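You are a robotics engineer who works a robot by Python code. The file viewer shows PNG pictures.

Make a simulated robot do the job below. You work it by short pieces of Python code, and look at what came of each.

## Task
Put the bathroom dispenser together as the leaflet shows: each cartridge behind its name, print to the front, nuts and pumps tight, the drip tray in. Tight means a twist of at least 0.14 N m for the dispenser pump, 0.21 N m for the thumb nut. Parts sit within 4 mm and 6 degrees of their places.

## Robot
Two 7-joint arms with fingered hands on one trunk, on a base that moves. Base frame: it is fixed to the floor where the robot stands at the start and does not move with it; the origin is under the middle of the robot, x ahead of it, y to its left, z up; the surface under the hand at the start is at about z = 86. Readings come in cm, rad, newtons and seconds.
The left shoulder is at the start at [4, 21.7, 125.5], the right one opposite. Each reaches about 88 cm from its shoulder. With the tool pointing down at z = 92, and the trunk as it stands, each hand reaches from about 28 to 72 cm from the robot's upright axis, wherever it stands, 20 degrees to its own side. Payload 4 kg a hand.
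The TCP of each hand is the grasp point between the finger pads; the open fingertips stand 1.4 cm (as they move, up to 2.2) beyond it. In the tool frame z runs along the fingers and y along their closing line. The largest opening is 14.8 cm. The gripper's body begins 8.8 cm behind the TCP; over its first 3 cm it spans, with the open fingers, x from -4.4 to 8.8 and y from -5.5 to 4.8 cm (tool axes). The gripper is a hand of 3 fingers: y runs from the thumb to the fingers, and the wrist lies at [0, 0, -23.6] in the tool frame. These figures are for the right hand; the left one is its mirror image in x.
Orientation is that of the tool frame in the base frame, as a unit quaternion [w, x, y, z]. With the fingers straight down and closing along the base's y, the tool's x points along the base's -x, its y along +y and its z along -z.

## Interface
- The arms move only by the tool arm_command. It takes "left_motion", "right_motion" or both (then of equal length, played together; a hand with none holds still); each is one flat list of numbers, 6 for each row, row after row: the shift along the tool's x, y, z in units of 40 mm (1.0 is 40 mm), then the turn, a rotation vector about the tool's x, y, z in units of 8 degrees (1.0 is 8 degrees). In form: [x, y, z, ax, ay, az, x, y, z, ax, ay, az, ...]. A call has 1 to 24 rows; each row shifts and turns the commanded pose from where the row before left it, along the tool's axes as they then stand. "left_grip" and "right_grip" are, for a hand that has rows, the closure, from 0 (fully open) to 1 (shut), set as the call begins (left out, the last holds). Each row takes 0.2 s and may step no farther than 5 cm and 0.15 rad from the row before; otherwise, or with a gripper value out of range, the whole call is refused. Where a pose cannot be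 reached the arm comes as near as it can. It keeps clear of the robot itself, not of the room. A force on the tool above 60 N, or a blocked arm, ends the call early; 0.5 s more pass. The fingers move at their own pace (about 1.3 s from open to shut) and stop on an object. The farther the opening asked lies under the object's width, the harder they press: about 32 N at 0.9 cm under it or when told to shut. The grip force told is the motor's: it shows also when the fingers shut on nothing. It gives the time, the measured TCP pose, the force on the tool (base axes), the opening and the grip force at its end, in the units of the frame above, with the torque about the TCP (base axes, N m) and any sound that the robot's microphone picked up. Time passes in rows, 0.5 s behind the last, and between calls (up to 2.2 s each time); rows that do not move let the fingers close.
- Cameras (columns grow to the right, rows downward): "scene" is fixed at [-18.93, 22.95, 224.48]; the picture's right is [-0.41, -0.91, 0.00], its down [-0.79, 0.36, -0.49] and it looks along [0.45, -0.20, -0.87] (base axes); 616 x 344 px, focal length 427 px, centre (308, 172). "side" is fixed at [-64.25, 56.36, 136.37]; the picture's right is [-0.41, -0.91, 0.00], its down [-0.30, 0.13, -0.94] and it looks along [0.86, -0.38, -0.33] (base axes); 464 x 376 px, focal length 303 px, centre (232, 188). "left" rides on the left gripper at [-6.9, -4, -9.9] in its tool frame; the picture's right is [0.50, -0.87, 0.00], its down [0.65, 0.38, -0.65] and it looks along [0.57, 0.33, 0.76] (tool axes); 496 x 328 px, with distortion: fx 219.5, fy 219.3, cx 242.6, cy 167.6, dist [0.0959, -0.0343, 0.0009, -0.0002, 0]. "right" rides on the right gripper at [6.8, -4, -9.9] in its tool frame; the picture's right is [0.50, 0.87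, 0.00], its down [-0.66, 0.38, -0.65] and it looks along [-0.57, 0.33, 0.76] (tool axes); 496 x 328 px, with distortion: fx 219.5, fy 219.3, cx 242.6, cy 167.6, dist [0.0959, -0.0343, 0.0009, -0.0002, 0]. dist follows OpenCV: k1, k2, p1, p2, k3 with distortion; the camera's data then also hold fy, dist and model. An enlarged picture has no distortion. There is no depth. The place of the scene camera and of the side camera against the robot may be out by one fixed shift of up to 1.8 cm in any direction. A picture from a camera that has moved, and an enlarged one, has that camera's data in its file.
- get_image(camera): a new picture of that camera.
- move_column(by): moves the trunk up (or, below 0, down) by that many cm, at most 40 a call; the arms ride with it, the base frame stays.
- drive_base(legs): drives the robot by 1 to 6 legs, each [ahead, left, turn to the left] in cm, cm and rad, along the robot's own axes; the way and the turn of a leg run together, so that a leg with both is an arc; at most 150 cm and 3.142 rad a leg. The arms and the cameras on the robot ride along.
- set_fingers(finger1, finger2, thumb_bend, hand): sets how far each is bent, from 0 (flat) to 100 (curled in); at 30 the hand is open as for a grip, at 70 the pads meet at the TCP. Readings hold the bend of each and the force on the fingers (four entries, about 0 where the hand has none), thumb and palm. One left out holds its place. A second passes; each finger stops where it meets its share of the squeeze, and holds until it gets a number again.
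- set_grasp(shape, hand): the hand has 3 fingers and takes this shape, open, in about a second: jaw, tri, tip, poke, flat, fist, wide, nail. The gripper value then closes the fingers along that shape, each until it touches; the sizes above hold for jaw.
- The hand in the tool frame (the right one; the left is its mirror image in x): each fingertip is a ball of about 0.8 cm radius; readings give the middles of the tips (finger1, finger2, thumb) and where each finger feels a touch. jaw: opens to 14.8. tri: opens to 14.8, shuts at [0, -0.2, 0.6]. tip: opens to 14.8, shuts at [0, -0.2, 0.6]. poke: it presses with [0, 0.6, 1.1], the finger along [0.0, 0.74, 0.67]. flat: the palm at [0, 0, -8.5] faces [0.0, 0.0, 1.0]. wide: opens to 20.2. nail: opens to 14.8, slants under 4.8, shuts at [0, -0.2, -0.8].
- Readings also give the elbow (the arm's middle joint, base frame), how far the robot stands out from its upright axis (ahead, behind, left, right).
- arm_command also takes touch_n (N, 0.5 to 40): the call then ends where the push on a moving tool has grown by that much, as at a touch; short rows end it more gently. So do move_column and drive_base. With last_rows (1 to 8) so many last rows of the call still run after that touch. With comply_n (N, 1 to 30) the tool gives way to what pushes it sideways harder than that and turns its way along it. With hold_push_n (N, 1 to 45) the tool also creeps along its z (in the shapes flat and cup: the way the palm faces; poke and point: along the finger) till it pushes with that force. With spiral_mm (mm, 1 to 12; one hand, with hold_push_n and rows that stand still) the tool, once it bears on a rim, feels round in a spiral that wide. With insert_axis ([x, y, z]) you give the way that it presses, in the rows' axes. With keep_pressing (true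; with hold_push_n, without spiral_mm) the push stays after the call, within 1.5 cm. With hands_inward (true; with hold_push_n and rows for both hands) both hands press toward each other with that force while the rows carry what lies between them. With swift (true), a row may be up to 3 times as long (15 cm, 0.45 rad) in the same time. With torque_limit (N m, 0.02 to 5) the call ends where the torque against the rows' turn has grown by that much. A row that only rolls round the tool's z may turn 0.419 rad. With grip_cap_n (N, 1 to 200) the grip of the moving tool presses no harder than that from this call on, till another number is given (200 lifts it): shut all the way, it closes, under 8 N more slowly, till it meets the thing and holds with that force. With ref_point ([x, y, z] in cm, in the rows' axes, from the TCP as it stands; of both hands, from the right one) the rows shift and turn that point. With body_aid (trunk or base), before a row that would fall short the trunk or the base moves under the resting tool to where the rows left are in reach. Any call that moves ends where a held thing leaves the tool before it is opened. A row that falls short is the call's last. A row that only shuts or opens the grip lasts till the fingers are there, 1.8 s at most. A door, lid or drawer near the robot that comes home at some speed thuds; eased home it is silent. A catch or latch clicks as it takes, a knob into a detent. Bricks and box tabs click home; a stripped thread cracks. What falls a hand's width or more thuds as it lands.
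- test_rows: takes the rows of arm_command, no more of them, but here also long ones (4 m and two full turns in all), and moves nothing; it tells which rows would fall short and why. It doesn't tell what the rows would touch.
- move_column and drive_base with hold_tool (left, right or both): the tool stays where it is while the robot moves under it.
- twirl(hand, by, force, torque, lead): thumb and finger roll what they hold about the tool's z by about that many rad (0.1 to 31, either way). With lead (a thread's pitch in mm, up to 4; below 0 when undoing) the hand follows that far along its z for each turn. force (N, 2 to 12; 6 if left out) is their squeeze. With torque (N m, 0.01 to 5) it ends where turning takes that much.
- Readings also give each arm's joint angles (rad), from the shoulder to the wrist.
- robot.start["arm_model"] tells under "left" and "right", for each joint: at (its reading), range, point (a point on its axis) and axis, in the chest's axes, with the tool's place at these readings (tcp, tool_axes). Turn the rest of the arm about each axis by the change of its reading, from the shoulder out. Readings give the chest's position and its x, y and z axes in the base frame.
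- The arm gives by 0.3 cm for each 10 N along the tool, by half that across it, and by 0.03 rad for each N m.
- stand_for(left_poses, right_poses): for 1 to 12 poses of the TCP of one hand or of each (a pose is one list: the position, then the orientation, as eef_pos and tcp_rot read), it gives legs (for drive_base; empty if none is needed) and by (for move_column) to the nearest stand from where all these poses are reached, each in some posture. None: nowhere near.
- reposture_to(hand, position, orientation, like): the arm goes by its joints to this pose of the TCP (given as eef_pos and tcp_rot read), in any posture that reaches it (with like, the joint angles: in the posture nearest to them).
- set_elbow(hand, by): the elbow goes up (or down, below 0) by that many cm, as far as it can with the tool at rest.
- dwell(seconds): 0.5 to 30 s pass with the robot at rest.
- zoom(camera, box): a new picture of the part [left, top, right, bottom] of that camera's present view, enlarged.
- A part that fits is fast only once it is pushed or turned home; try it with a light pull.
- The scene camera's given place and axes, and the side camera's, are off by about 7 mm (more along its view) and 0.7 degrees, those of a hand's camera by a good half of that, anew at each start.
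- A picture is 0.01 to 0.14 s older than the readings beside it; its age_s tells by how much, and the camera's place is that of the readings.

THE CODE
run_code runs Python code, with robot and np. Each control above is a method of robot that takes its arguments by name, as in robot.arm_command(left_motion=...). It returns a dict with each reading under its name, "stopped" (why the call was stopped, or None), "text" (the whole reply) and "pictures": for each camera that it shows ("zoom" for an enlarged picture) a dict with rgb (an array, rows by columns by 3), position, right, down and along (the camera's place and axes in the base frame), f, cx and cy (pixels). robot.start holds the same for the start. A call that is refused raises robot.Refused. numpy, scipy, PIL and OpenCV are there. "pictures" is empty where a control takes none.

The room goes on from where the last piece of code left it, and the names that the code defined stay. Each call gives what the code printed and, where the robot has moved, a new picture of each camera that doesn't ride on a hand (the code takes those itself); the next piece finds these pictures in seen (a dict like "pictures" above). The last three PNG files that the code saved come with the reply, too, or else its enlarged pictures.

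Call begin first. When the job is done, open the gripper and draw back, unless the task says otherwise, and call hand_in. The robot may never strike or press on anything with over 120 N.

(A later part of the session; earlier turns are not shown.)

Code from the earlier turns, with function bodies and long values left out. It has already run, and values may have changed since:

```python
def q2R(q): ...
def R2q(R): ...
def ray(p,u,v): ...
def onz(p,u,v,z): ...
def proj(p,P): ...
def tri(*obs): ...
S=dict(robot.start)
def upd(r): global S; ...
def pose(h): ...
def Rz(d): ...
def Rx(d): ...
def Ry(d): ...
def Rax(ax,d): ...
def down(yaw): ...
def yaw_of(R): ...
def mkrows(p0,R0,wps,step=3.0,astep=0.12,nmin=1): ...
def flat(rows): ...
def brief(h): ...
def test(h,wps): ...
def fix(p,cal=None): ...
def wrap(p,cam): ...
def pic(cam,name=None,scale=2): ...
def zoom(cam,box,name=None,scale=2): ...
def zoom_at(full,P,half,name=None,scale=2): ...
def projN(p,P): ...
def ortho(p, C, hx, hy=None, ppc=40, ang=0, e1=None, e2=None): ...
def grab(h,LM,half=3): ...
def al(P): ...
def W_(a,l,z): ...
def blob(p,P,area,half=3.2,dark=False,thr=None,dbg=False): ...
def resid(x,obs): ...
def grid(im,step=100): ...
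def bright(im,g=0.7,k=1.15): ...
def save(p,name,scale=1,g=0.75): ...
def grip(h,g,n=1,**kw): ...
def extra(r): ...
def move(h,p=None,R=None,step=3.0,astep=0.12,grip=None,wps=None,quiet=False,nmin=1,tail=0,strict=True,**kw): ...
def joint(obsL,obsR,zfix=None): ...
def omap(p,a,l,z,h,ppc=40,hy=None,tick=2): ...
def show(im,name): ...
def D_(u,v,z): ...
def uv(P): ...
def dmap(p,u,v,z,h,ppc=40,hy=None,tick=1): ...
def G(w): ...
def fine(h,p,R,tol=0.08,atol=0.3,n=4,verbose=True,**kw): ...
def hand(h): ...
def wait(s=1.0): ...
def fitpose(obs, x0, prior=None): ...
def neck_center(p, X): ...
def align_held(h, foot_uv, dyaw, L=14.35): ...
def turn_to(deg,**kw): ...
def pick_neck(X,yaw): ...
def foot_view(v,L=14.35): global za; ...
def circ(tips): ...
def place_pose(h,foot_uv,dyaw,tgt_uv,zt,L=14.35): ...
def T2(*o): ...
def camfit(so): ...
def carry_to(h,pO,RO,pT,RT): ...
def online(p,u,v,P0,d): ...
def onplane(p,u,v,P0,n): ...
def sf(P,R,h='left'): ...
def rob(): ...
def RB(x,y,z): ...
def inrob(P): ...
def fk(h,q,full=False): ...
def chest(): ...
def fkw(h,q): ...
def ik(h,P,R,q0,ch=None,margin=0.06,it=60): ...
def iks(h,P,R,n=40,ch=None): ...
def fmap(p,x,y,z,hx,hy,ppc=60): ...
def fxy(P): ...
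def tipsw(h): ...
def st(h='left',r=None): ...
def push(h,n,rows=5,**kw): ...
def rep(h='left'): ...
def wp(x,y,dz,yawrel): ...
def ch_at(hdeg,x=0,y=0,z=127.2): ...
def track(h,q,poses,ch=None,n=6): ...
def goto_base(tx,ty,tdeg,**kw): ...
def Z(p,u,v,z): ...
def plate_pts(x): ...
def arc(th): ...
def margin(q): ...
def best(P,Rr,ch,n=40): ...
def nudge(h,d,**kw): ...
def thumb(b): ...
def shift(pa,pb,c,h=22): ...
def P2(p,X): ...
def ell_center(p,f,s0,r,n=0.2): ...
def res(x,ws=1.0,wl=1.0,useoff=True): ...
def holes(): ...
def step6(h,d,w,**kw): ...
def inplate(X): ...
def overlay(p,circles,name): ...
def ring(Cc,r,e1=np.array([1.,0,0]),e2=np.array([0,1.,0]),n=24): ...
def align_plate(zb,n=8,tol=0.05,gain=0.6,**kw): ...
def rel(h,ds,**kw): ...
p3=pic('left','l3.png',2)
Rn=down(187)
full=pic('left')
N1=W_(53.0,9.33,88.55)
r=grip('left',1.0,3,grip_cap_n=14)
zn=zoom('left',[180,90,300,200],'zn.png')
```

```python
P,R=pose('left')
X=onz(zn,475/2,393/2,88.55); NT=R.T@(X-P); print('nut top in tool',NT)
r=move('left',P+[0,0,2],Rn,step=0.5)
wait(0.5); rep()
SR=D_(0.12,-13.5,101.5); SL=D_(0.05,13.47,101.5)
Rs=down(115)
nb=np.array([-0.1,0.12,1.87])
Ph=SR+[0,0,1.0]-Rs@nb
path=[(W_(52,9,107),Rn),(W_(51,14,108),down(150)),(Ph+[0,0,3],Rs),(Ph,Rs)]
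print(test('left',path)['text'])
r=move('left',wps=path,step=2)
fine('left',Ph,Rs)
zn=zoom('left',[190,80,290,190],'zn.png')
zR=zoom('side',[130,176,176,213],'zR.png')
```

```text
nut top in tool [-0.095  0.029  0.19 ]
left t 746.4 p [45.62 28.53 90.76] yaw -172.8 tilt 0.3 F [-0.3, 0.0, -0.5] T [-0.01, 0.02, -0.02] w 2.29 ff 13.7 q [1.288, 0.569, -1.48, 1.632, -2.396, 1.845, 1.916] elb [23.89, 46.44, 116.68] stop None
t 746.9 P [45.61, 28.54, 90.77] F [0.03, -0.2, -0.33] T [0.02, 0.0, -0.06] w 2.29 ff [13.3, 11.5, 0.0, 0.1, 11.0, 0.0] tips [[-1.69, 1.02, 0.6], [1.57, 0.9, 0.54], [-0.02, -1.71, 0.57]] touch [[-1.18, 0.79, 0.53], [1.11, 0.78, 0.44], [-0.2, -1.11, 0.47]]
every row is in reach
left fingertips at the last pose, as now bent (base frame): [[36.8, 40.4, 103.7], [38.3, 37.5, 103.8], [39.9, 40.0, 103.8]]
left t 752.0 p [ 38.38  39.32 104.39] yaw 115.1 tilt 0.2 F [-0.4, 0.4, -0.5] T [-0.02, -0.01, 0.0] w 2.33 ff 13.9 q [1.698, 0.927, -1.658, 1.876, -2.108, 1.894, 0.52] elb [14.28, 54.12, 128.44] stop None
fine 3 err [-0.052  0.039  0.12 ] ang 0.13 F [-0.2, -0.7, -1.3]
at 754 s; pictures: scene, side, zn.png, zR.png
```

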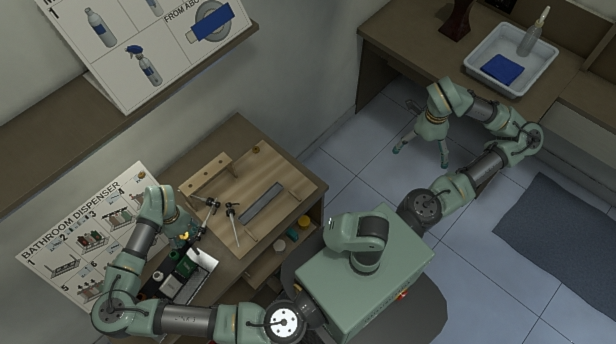

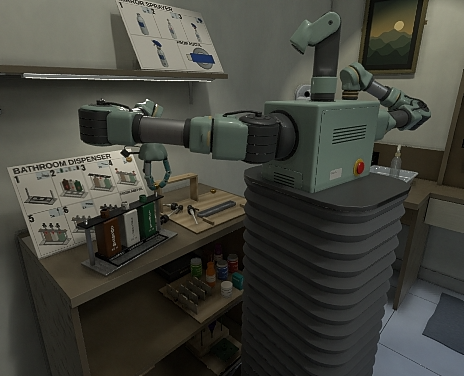

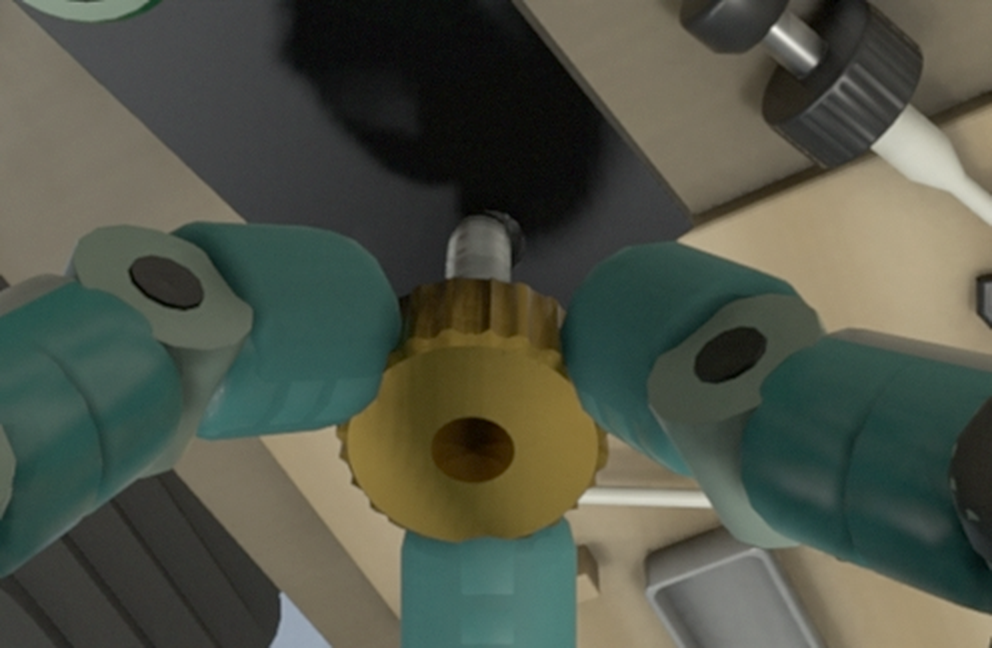

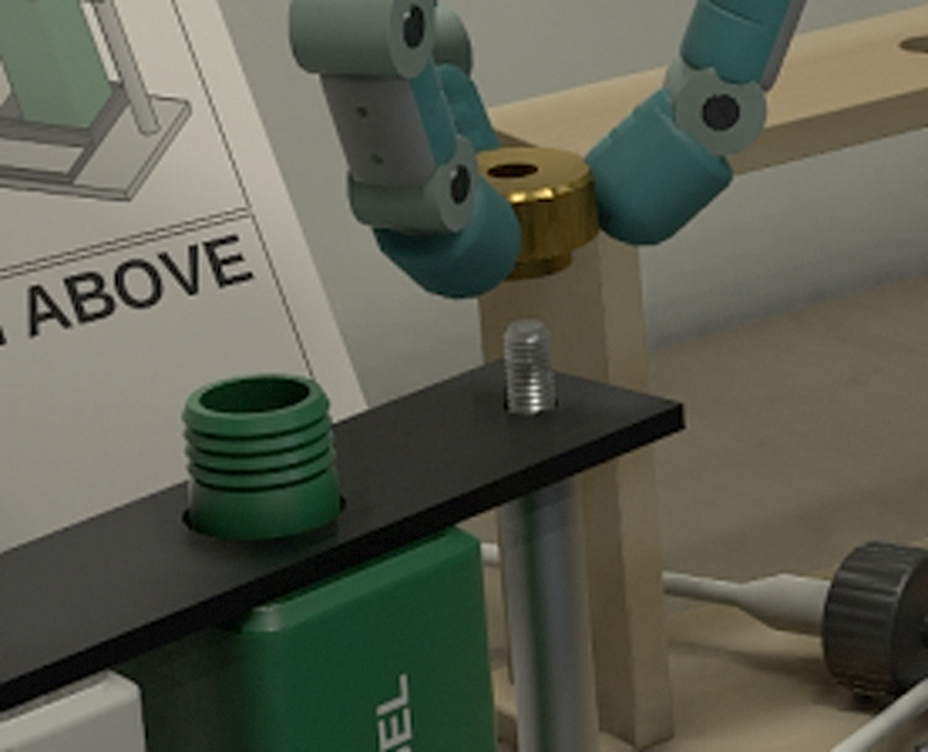

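```python
P,R=pose('left')
Xn=onz(zn,473/2,450/2,P[2]-0.19); Xs=onz(zn,479.5/2,243/2,100.0)
cr=np.array(zn['right']); print(uv(Xn),uv(Xs),'lateral (cam right)',(Xs-Xn)@cr, R.T@(Xn-P))
print(P2(zn,SR),P2(zn,D_(0.12,-13.5,100)))
```

```text
[  0.077 -13.42  104.3  ] [  0.079 -13.396 100.   ] lateral (cam right) -0.010907227964502548 [-0.115  0.144  0.19 ]
[485.35  308.894] [487.147 246.859]
at 754 s; pictures: none, as the robot has not moved
```

```python
r=rel('left',[np.array([0,0,-0.15])]*11,touch_n=3)
wait(0.5); rep(); print(uv(pose('left')[0]+pose('left')[1]@nb))
zn=zoom('left',[190,80,290,190],'zn.png')
zR=zoom('side',[130,176,176,213],'zR.png')
```

```text
rel None None
t 757.5 P [38.26, 39.24, 102.74] F [0.67, -0.2, -0.08] T [0.0, -0.05, -0.01] w 2.37 ff [14.0, 12.4, 0.0, 0.0, 11.3, 0.1] tips [[-1.72, 1.01, 0.46], [1.59, 0.94, 0.42], [-0.02, -1.71, 0.57]] touch [[-1.29, 0.79, 0.39], [1.1, 0.85, 0.41], [-0.22, -1.23, 0.5]]
[ -0.101 -13.404 100.871]
at 757 s; pictures: scene, side, zn.png, zR.png
```

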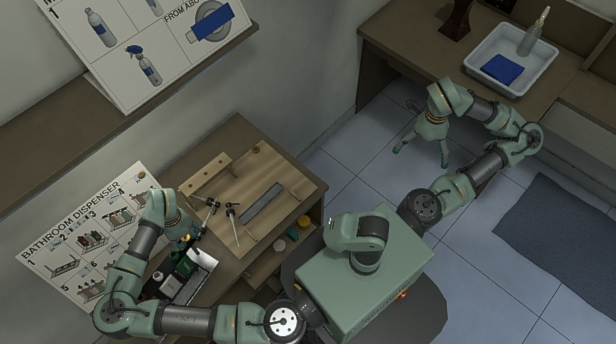

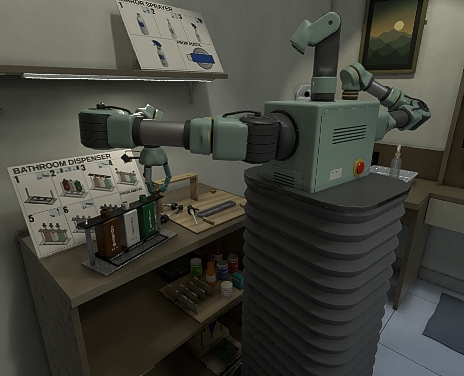

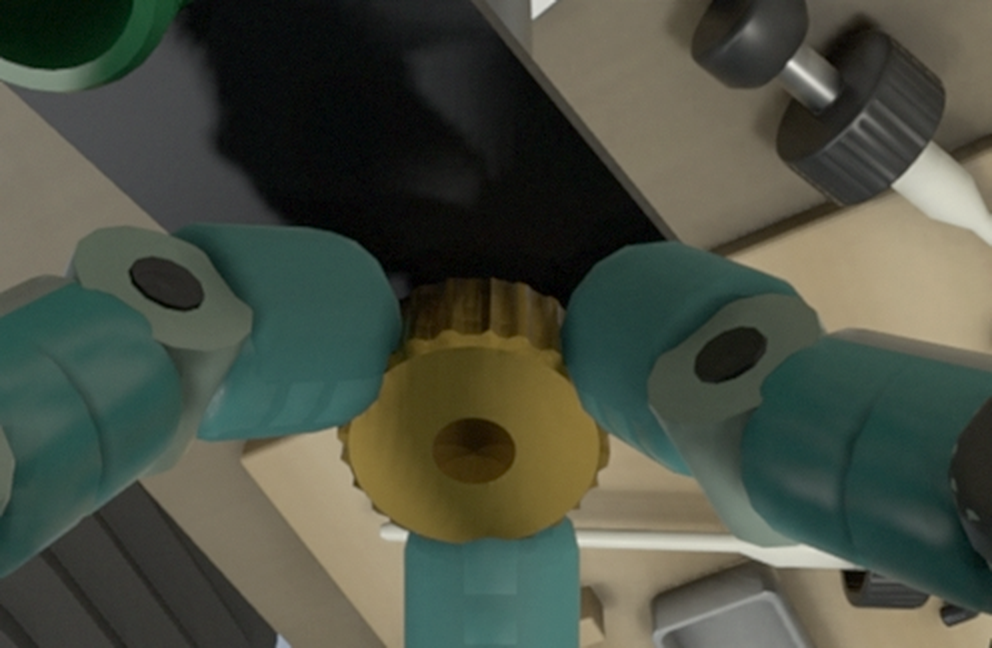

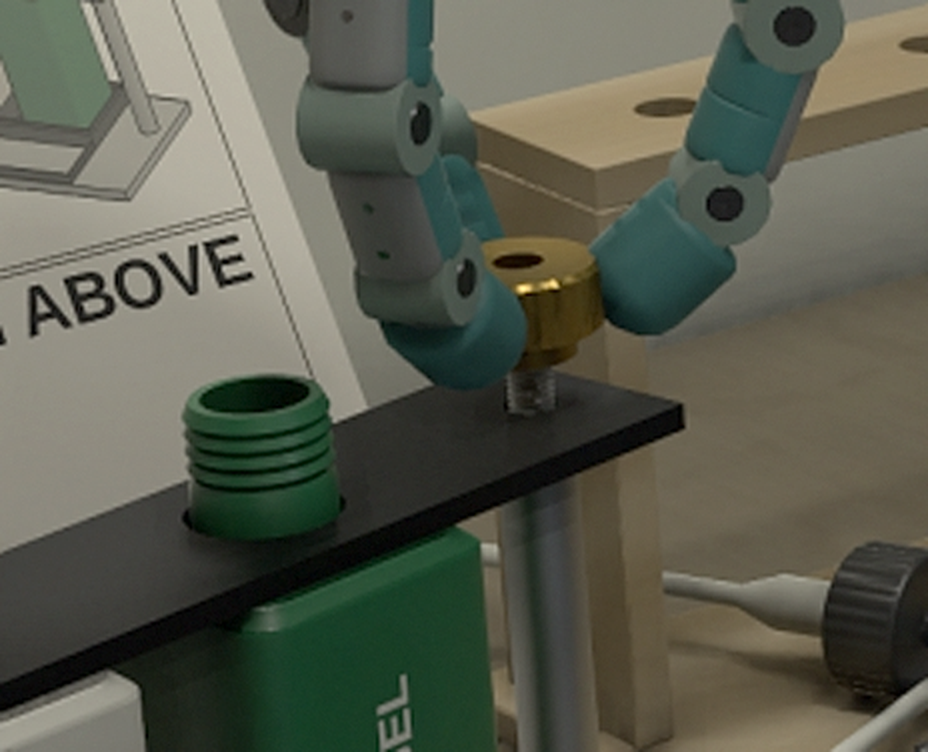

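```python
r=rel('left',[np.array([0,0,-0.1])]*8,touch_n=3)
wait(0.5); rep(); print(uv(pose('left')[0]+pose('left')[1]@nb))
zn=zoom('left',[190,80,290,190],'zn.png')
zR=zoom('side',[130,176,176,213],'zR.png')
```

```text
rel stopped in row 8 (left hand): the force on the tool changed by as much as was asked; the commanded pose now lies on the row's line, as far along as the tool got None
t 760.6 P [38.51, 39.33, 102.16] F [1.39, -1.07, 0.52] T [-0.01, -0.04, -0.04] w 2.38 ff [13.4, 12.0, 0.1, 0.1, 11.4, 0.1] tips [[-1.72, 1.01, 0.46], [1.59, 0.94, 0.42], [-0.02, -1.71, 0.57]] touch [[-1.17, 0.69, 0.52], [1.14, 0.79, 0.5], [-0.22, -1.14, 0.5]]
[  0.158 -13.473 100.29 ]
at 761 s; pictures: scene, side, zn.png, zR.png
```

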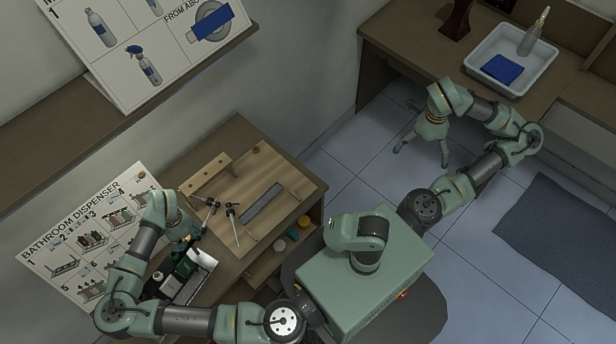

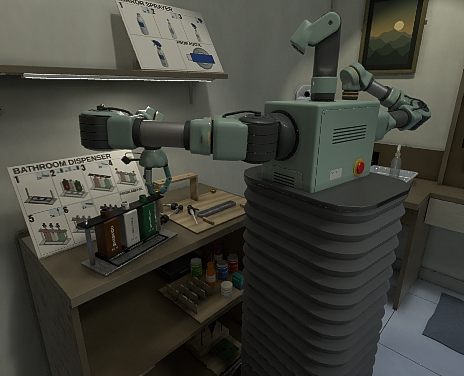

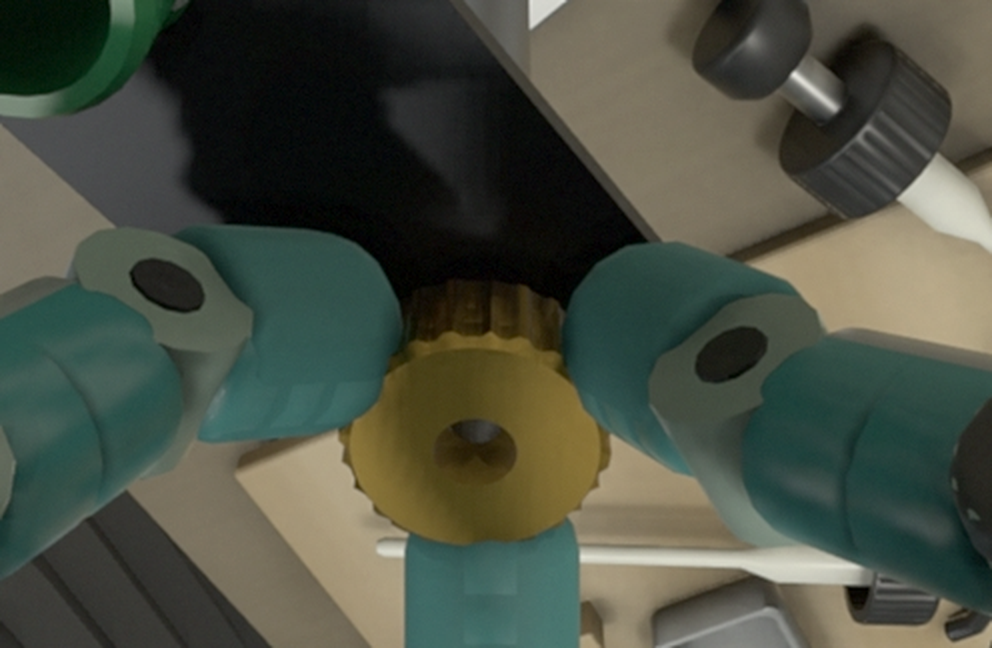

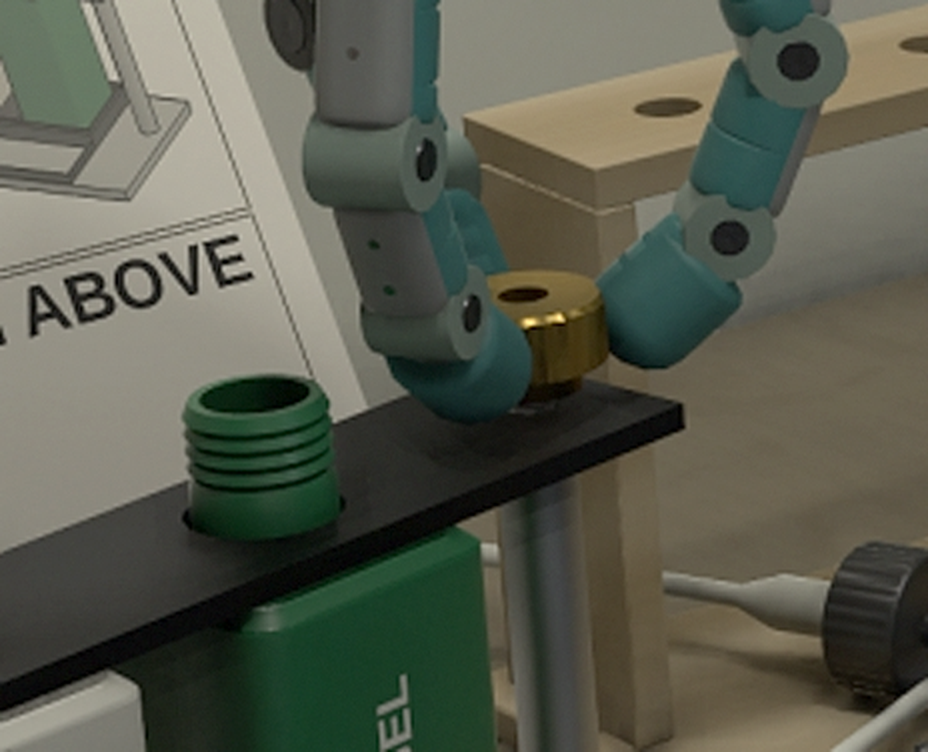

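```python
def spin(h,deg,step=11.0,ref=None,**kw):
    n=int(np.ceil(abs(deg)/step)); rows=[0.0,0.0,0.0,0.0,0.0,deg/n/8.0]*n
    if ref is not None: kw['ref_point']=[float(x) for x in ref]
    r=robot.arm_command(**{h+'_motion':rows},**kw); upd(r)
    P,R=pose(h)
    print('spin',deg,'-> yaw %.1f'%yaw_of(R),'uvz',np.round(uv(P),2),'F',S[h+'_force'],'T',S[h+'_ft_torque'],'ff',S[h+'_finger forces'],'w',S[h+'_grip_width'],'q7',S[h+'_joint angles'][6],r['stopped'],r.get('heard'),extra(r))
    return r
r=push('left',4,rows=4); rep(); print(uv(pose('left')[0]))
for i in range(2):
    r=spin('left',80,ref=[-0.1,0.13,0],hold_push_n=4,torque_limit=0.3)
    if r['stopped']: break
wait(0.5); rep()
zn=zoom('left',[190,80,290,190],'zn.png')
zR=zoom('side',[130,176,176,213],'zR.png')
```

```text
t 762.1 P [38.5, 39.32, 102.13] F [1.86, -1.17, 2.73] T [-0.06, -0.03, -0.04] w 2.39 ff [13.7, 12.6, 0.1, 0.0, 11.7, 0.0] tips [[-1.72, 1.01, 0.46], [1.59, 0.94, 0.42], [-0.02, -1.71, 0.57]] touch [[-1.19, 0.81, 0.5], [1.15, 0.79, 0.53], [-0.19, -1.22, 0.49]]
[  0.245 -13.599 102.13 ]
spin 80 -> yaw 35.2 uvz [ -0.11 -13.49 102.07] F [3.4, -0.8, 2.6] T [-0.04, -0.02, 0.0] ff [13.7, 10.8, 0.0, 0.0, 11.6, 0.1] w 2.4 q7 -0.799 None None []
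spin 80 -> yaw -44.7 uvz [ -0.11 -13.42 102.04] F [0.3, -3.0, 3.2] T [0.01, -0.05, 0.01] ff [14.8, 10.5, 0.0, 0.1, 10.7, 0.0] w 2.43 q7 -2.161 None None []
t 767.1 P [38.11, 39.26, 102.04] F [0.69, -3.04, 3.06] T [-0.05, 0.02, 0.0] w 2.44 ff [14.7, 10.5, 0.1, 0.0, 10.7, 0.0] tips [[-1.72, 1.01, 0.46], [1.45, 0.89, 0.53], [-0.03, -1.72, 0.46]] touch [[-1.26, 0.77, 0.55], [1.03, 0.83, 0.51], [-0.23, -1.19, 0.58]]
at 767 s; pictures: scene, side, zn.png, zR.png
```

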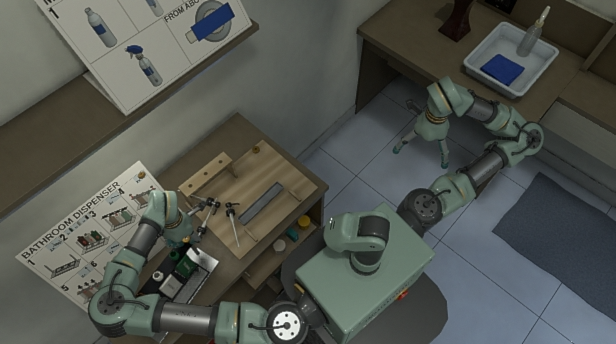

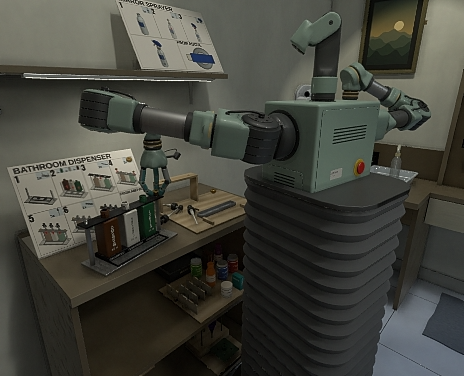

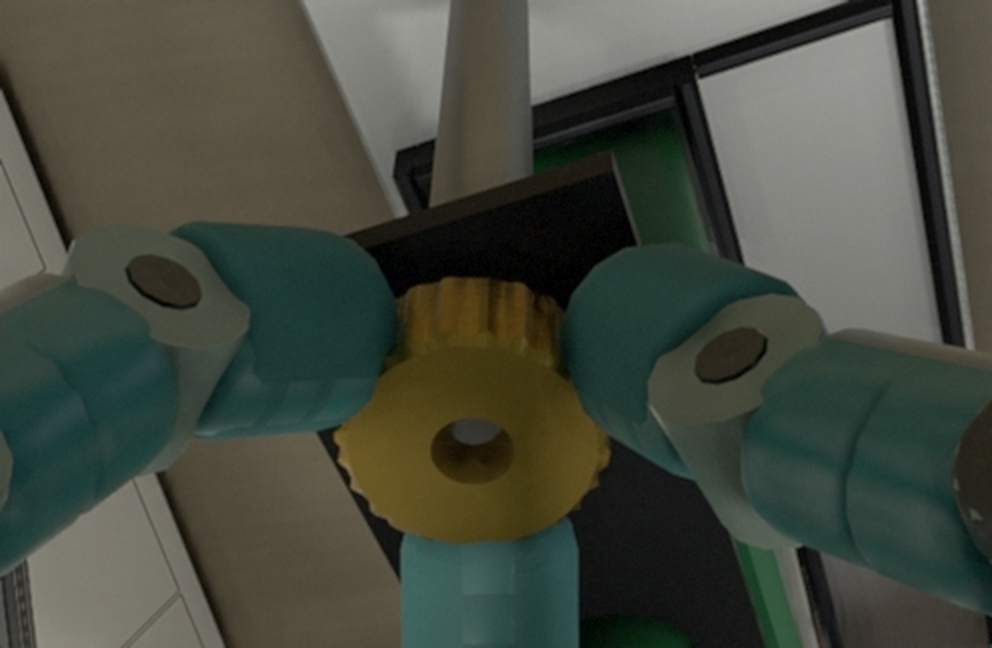

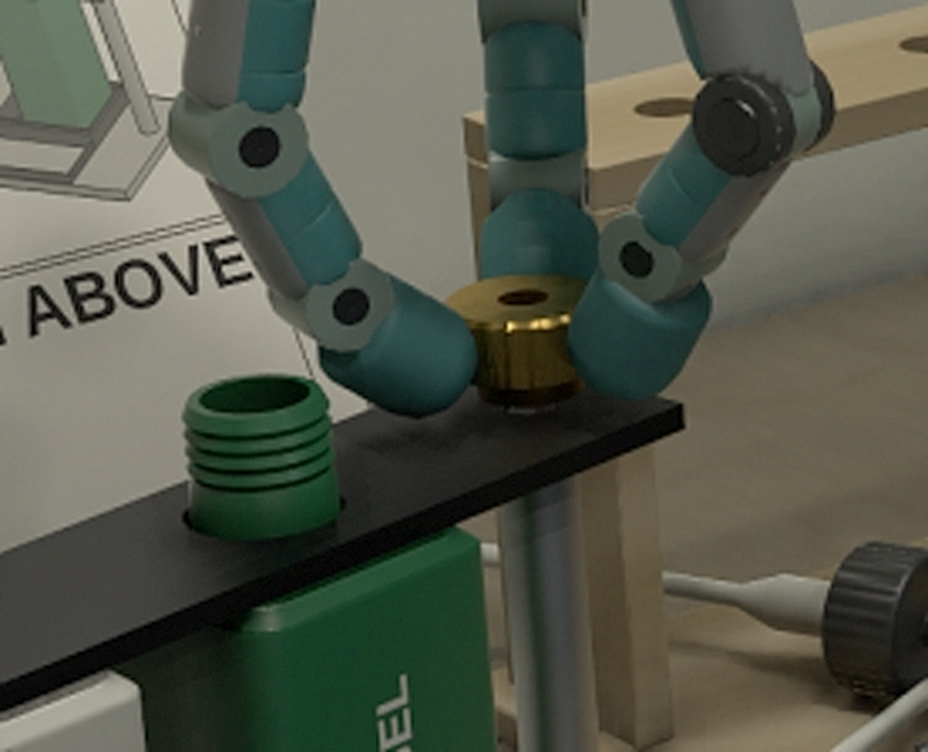

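```python
def roll_to(h,Pc,yaw_t,yaw_c):
    # open hand rolls back about the vertical through Pc (yaw_c: present unwrapped yaw)
    n=int(np.ceil(abs(yaw_t-yaw_c)/60)); wps=[(Pc,down(yaw_c+(yaw_t-yaw_c)*(i+1)/n)) for i in range(n)]
    return move(h,wps=wps,step=1.0,astep=0.14,quiet=True)
def unwrap_yaw(h,lo=-90):
    y=yaw_of(pose(h)[1]); return (y-lo)%360+lo
def stroke(Pc,w_open,cap,y0=225,y1=-45,tl=0.25,pushn=3,step=11.0,h='left',chunk=135,ref=None):
    r=grip(h,G(w_open),2)
    roll_to(h,Pc,y0,unwrap_yaw(h))
    fine(h,Pc,down(y0),n=2,verbose=False)
    r=grip(h,1.0,3,grip_cap_n=cap); wait(0.5)
    c,rad=circ(S[h+'_fingertips'])
    print('gripped',np.round(uv(pose(h)[0]),2),'F',S[h+'_mean force'],'T',S[h+'_ft_torque'],'ff',S[h+'_finger forces'],'c',np.round(c,2),round(rad,2))
    y=y0
    while y>y1+1:
        d=min(chunk,y-y1)
        r=spin(h,d,step=step,ref=[c[0],c[1],0] if ref is None else ref,hold_push_n=pushn,torque_limit=tl); y-=d
        if r['stopped']: return r
    return r
Pc=D_(0.08,-13.52,101.98)
r=stroke(Pc,3.5,14)
wait(0.5); rep()
zR=zoom('side',[130,176,176,213],'zR.png')
```

```text
gripped [  0.25 -13.42 102.19] F [-1.17, 2.19, 0.25] T [-0.01, 0.02, -0.02] ff [12.8, 10.4, 0.0, 0.0, 13.9, 0.0] c [-0.16  0.03  0.56] 1.79
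spin 135 -> yaw 90.2 uvz [ -0.06 -13.72 102.05] F [-0.6, 0.3, 2.3] T [0.05, -0.01, -0.01] ff [16.3, 11.5, 0.0, 0.0, 13.2, 0.0] w 2.21 q7 0.112 None None []
spin 135 -> yaw -44.8 uvz [ -0.1  -13.52 102.05] F [-2.8, 1.5, 3.7] T [-0.01, -0.02, 0.04] ff [14.5, 12.0, 0.0, 0.0, 14.0, 0.0] w 2.13 q7 -2.173 None None []
t 787.4 P [38.17, 39.19, 102.05] F [-2.86, 1.65, 3.26] T [0.0, 0.0, 0.04] w 2.13 ff [14.5, 12.0, 0.1, 0.0, 14.0, 0.0] tips [[-1.62, 1.19, 0.63], [1.57, 0.91, 0.5], [0.02, -1.71, 0.6]] touch [[-1.19, 0.72, 0.6], [1.02, 0.88, 0.46], [-0.09, -1.2, 0.63]]
at 787 s; pictures: scene, side, zR.png
```

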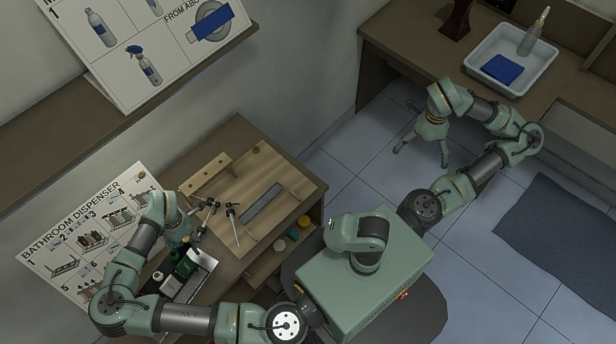

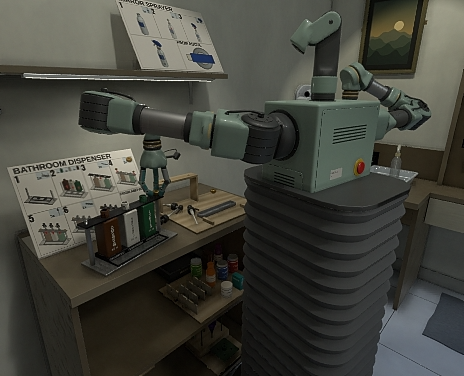

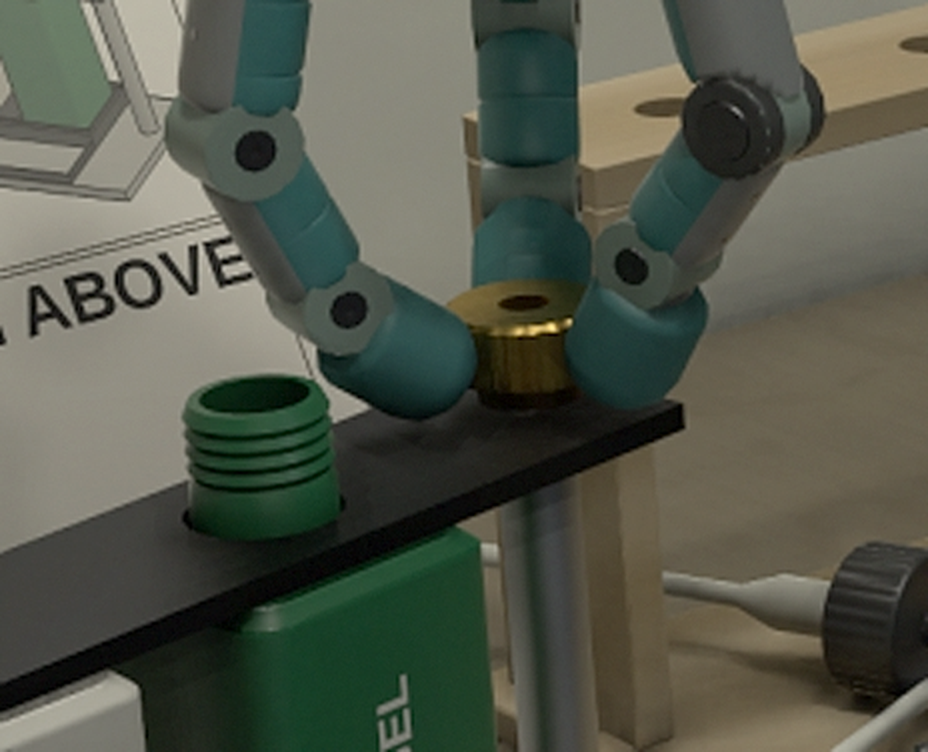

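```python
ztop=101.97
for k in range(4):
    Pc=D_(0.08,-13.52,ztop+0.0)
    r=stroke(Pc,3.5,14,tl=0.2,step=9)
    ztop-=0.094
    if r['stopped']: break
wait(0.5); rep()
zR=zoom('side',[130,176,176,213],'zR.png')
```

```text
gripped [  0.13 -13.58 101.89] F [-0.89, 1.07, 0.01] T [-0.01, 0.04, 0.0] ff [12.0, 10.9, 0.0, 0.0, 13.0, 0.0] c [-0.01  0.04  0.59] 1.84
spin 135 -> yaw 89.5 uvz [  0.   -13.58 101.85] F [-1.3, -0.1, 2.8] T [0.01, 0.04, 0.05] ff [15.6, 12.8, 0.1, 0.0, 12.7, 0.1] w 2.17 q7 0.096 None None []
spin 135 -> yaw -45.3 uvz [  0.02 -13.52 101.74] F [-2.3, 0.4, 2.7] T [-0.03, 0.05, 0.02] ff [13.8, 13.4, 0.1, 0.1, 13.6, 0.0] w 2.25 q7 -2.18 None None []
gripped [  0.19 -13.41 101.88] F [0.44, 1.48, -0.08] T [0.01, -0.01, -0.04] ff [12.5, 11.3, 0.0, 0.0, 13.0, 0.0] c [-0.   -0.05  0.55] 1.85
spin 135 -> yaw 89.9 uvz [ -0.07 -13.59 101.7 ] F [0.3, -0.9, 4.1] T [0.0, -0.04, 0.06] ff [15.3, 11.8, 0.1, 0.0, 14.2, 0.1] w 2.16 q7 0.101 None None []
spin 135 -> yaw -45.2 uvz [  0.06 -13.46 101.65] F [-2.4, 0.8, 1.5] T [0.01, 0.04, 0.03] ff [14.6, 12.6, 0.1, 0.1, 14.7, 0.0] w 2.18 q7 -2.183 None None []
gripped [  0.08 -13.49 101.75] F [-0.7, 1.57, -0.22] T [0.03, 0.04, -0.01] ff [9.5, 7.5, 0.0, 0.0, 10.2, 0.0] c [-0.12 -0.07  0.54] 1.89
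spin 135 -> yaw 90.2 uvz [ -0.14 -13.56 101.58] F [1.5, -0.7, 3.3] T [0.04, 0.01, 0.09] ff [15.0, 12.7, 0.0, 0.1, 13.7, 0.1] w 2.09 q7 0.098 None None []
spin 135 -> yaw 22.8 uvz [ -0.09 -13.4  101.51] F [-1.7, -1.6, 0.9] T [0.06, -0.01, 0.23] ff [16.1, 13.5, 0.0, 0.1, 13.8, 0.0] w 2.2 q7 -1.037 stopped in row 9 (left hand): the torque grew by the amount asked; the commanded pose is now the measured one None ['stopped in row 9 (left hand): the torque grew by the amount asked; the commanded pose is now the measured one']
t 847.3 P [38.13, 39.4, 101.5] F [-0.72, 0.51, 1.02] T [0.02, 0.01, 0.16] w 2.16 ff [13.7, 9.0, 0.0, 0.0, 15.7, 0.1] tips [[-1.5, 1.02, 0.49], [0.99, 1.45, 0.52], [0.01, -1.92, 0.57]] touch [[-1.13, 0.69, 0.54], [0.6, 0.98, 0.48], [0.0, -1.39, 0.52]]
at 847 s; pictures: scene, side, zR.png
```

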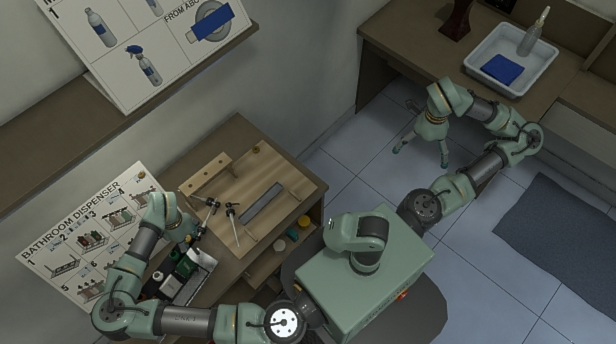

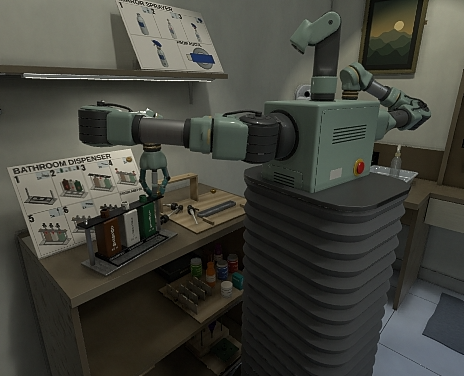

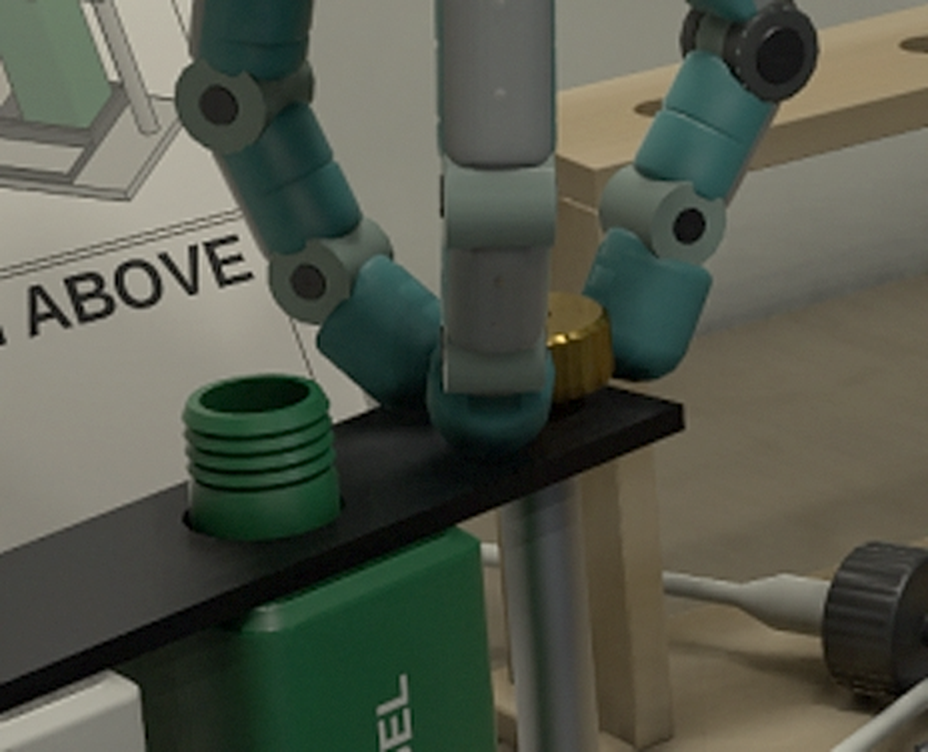

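```python
def tq(h='left',n=3):
    v=[]
    for i in range(n):
        wait(0.5); v.append(S[h+'_ft_torque'][2])
    return float(np.mean(v))
def regrip(Pc,yaw,w_open,cap,h='left'):
    grip(h,G(w_open),2)
    P,R=pose(h)
    roll_to(h,Pc,yaw,unwrap_yaw(h))
    fine(h,Pc,down(yaw),n=3,verbose=False)
    grip(h,1.0,3,grip_cap_n=cap); wait(0.5)
    c,rad=circ(S[h+'_fingertips'])
    print('gripped',np.round(uv(pose(h)[0]),2),'F',S[h+'_mean force'],'T',S[h+'_ft_torque'],'ff',S[h+'_finger forces'],'tips',S[h+'_fingertips'],'c',np.round(c,2),round(rad,2))
    return c
c=regrip(D_(0.06,-13.5,101.85),160,3.5,24)
za=zoom('left',[205,115,275,185],'za.png')
for i in range(10):
    r=spin('left',4,step=2,ref=[c[0],c[1],0],torque_limit=0.25)
    t=tq(n=2); print('  T',round(t,3),S['left_fingertips'])
    if t>0.32 or r['stopped']: break
zb=zoom('left',[205,115,275,185],'zb.png')
zR=zoom('side',[130,176,176,213],'zR.png')
```

```text
gripped [  0.05 -13.51 101.85] F [0.33, -0.47, 0.15] T [0.0, 0.0, -0.01] ff [19.4, 19.4, 0.0, 0.0, 21.7, 0.0] tips [[-1.45, 1.03, 0.48], [1.63, 1.07, 0.5], [-0.01, -1.8, 0.48]] c [0.1  0.04 0.49] 1.84
spin 4 -> yaw 156.7 uvz [  0.02 -13.5  101.85] F [-1.8, -2.0, -0.1] T [-0.01, -0.01, 0.01] ff [19.4, 21.1, 0.0, 0.0, 22.3, 0.0] w 2.45 q7 1.176 None None []
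  T 0.03 [[-1.45, 1.03, 0.48], [1.75, 0.84, 0.49], [-0.01, -1.8, 0.48]]
spin 4 -> yaw 152.6 uvz [  0.15 -13.35 101.88] F [-5.2, -1.8, 0.3] T [-0.01, 0.02, 0.11] ff [20.8, 21.4, 0.0, 0.0, 23.6, 0.0] w 2.45 q7 1.108 None None []
  T 0.195 [[-1.38, 1.1, 0.55], [1.72, 0.78, 0.46], [-0.01, -1.8, 0.48]]
spin 4 -> yaw 148.9 uvz [  0.14 -13.34 101.88] F [-4.2, -2.5, 0.2] T [0.0, 0.0, 0.29] ff [22.2, 20.9, 0.0, 0.0, 24.5, 0.0] w 2.44 q7 1.044 None None []
  T 0.295 [[-1.56, 1.01, 0.41], [1.61, 0.89, 0.48], [-0.01, -1.8, 0.48]]
spin 4 -> yaw 144.7 uvz [  0.58 -13.66 101.88] F [6.8, -2.9, -0.3] T [0.02, -0.02, 0.14] ff [0.1, 17.9, 0.0, 0.0, 0.1, 0.1] w 2.15 q7 0.977 None None []
  T -0.02 [[-1.01, -1.01, -0.29], [1.18, 1.38, 0.52], [-0.08, -1.26, 0.3]]
spin 4 -> yaw 140.1 uvz [  0.56 -13.72 101.99] F [7.2, -3.8, 0.2] T [0.08, -0.02, -0.04] ff [0.0, 20.1, 0.1, 0.1, 0.0, 0.0] w 2.04 q7 0.906 None None []
  T 0.005 [[-1.01, -1.01, -0.29], [1.38, 1.35, 0.48], [0.06, -1.11, 0.28]]
spin 4 -> yaw 136.2 uvz [  0.39 -13.79 101.99] F [9.1, -3.9, -1.3] T [0.08, -0.01, -0.01] ff [0.0, 18.9, 0.0, 0.1, 0.1, 0.0] w 2.04 q7 0.848 None None []
  T -0.03 [[-1.02, -0.91, -0.33], [1.28, 1.21, 0.5], [0.06, -1.11, 0.28]]
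spin 4 -> yaw 132.1 uvz [  0.36 -13.8  101.99] F [8.6, -6.2, 0.2] T [0.07, -0.04, -0.01] ff [0.0, 19.5, 0.0, 0.1, 0.0, 0.0] w 2.07 q7 0.78 None None []
  T 0.005 [[-1.02, -0.91, -0.33], [1.37, 1.09, 0.5], [0.06, -1.11, 0.28]]
spin 4 -> yaw 128.2 uvz [  0.34 -13.81 102.  ] F [8.4, -5.8, 0.5] T [0.09, -0.02, 0.01] ff [0.0, 19.3, 0.0, 0.1, 0.1, 0.1] w 2.07 q7 0.71 None None []
  T 0.02 [[-0.87, -0.93, -0.36], [1.4, 0.99, 0.49], [-0.06, -1.1, 0.21]]
spin 4 -> yaw 124.5 uvz [  0.53 -13.87 102.09] F [7.6, -5.3, 0.4] T [0.04, 0.02, 0.03] ff [0.0, 17.7, 0.0, 0.0, 0.1, 0.1] w 2.07 q7 0.649 None None []
  T 0.065 [[-0.87, -0.82, -0.32], [1.41, 0.88, 0.47], [-0.01, -1.0, 0.21]]
spin 4 -> yaw 120.2 uvz [  0.45 -13.86 102.17] F [9.5, -5.3, -0.4] T [0.07, -0.08, 0.08] ff [16.2, 19.3, 0.1, 0.0, 15.4, 0.0] w 2.05 q7 0.586 None None []
  T 0.065 [[-0.86, -0.74, -0.21], [1.48, 0.95, 0.51], [-0.05, -0.71, 0.05]]
at 875 s; pictures: scene, side, za.png, zb.png, zR.png
```

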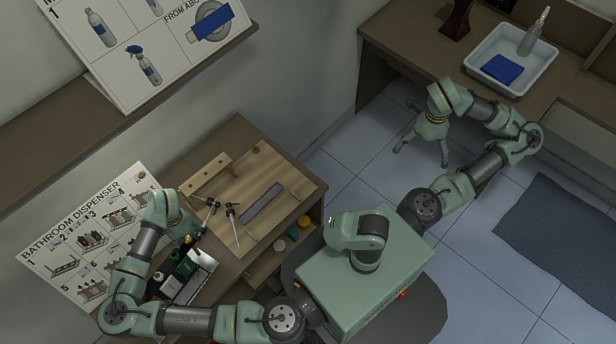

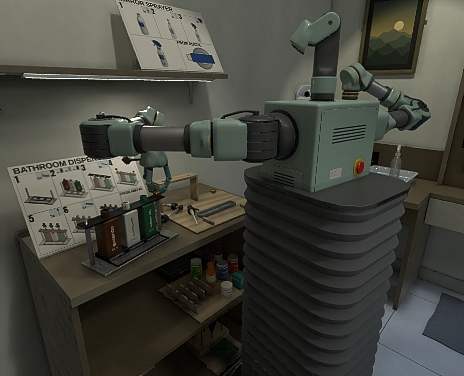

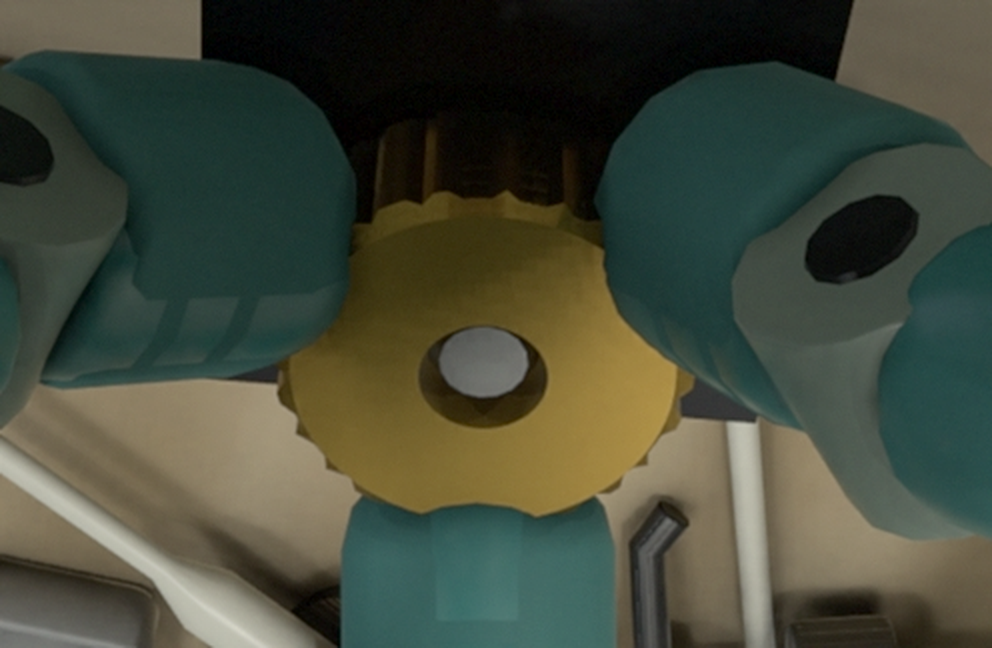

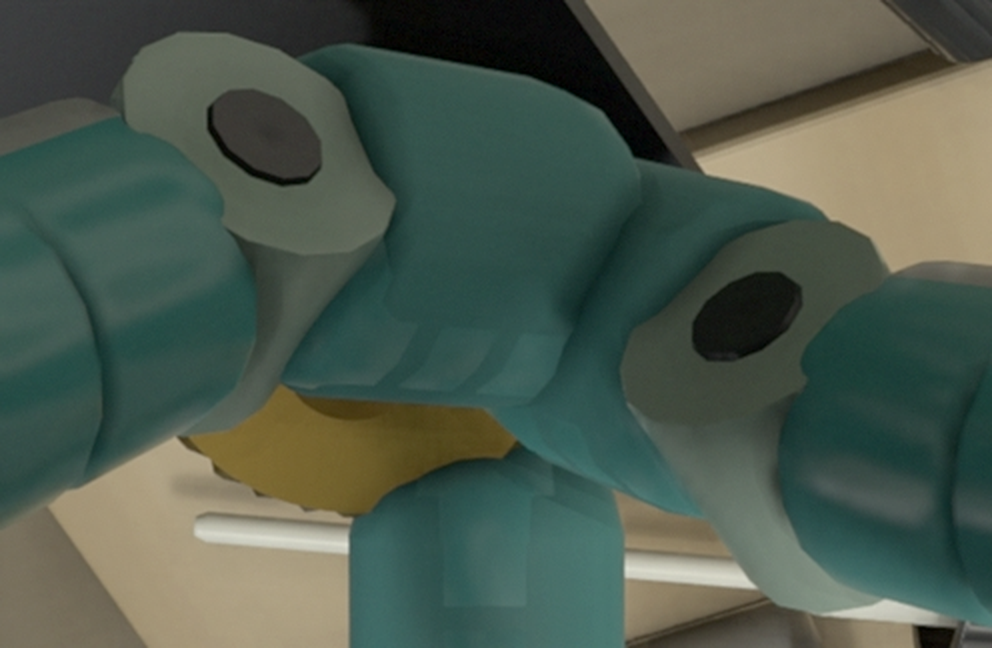

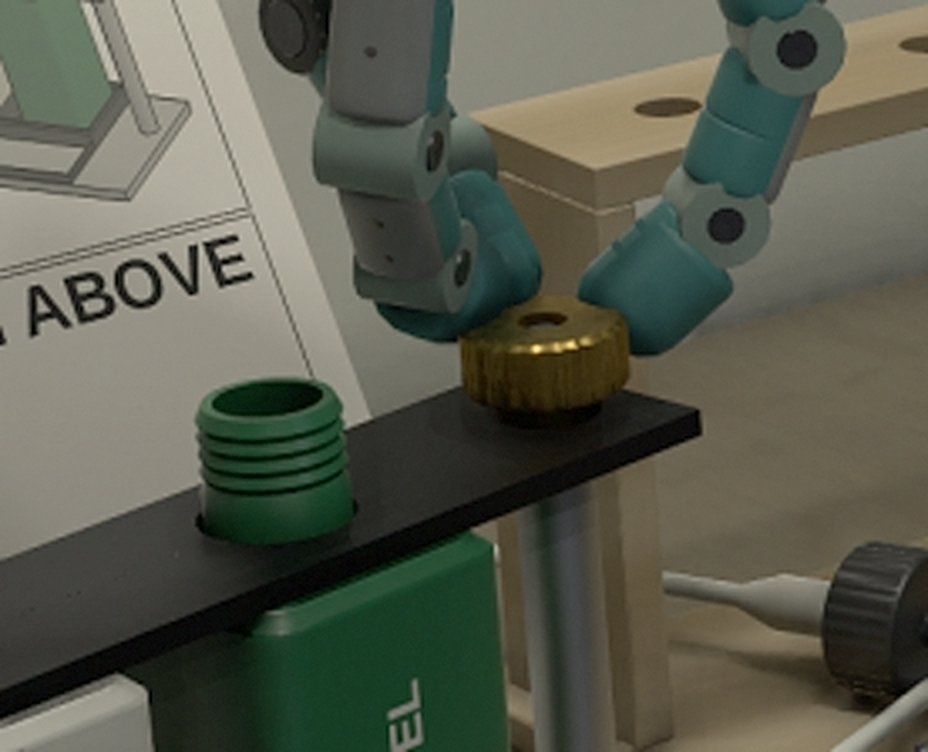

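```python
r=grip('left',G(3.2),3); rep()
r=grip('left',G(4.5),2); rep()
P,R=pose('left')
r=move('left',P+[0,0,5],R,step=0.6,touch_n=4)
r=move('left',D_(-1,-8,112),down(124),step=2,grip=0.0)
pR=pic('left')
show(dmap(pR,0,-10,101.7,8,ppc=50,hy=5),'m.png')
zL=zoom('side',[70,200,116,237],'zL.png')
zR=zoom('side',[130,176,176,213],'zR.png')
```

```text
t 878.7 P [38.96, 39.12, 102.26] F [2.57, 0.15, 2.42] T [0.01, 0.01, -0.03] w 3.29 ff [1.0, 0.0, 0.1, 0.1, 0.0, 0.0] tips [[-2.31, 1.68, 0.74], [2.02, 1.27, 0.64], [0.01, -2.45, 0.52]] touch [[-1.79, 1.3, 0.7], None, None]
t 880.2 P [39.16, 39.28, 102.19] F [-0.43, 0.04, -0.14] T [-0.01, -0.02, -0.01] w 4.46 ff [0.0, 0.0, 0.0, 0.0, 0.0, 0.0] tips [[-2.7, 1.47, 0.55], [2.67, 1.45, 0.62], [0.03, -3.04, 0.64]] touch [[-1.79, 1.3, 0.7], None, None]
left t 882.7 p [ 38.32  39.48 106.76] yaw 120.4 tilt 0.3 F [-0.1, 0.0, 0.3] T [-0.04, -0.05, 0.01] w 4.46 ff 0.1 q [1.653, 0.929, -1.517, 1.866, -2.183, 2.047, 0.529] elb [14.47, 54.8, 127.65] stop None
left t 883.9 p [ 34.35  43.22 112.2 ] yaw 123.8 tilt 0.0 F [0.2, 0.2, -0.2] T [-0.02, -0.03, 0.0] w 14.67 ff 0.1 q [1.801, 1.049, -1.534, 1.89, -2.155, 2.187, 0.426] elb [10.06, 56.06, 130.24] stop None
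at 884 s; pictures: scene, side, m.png, zL.png, zR.png
```

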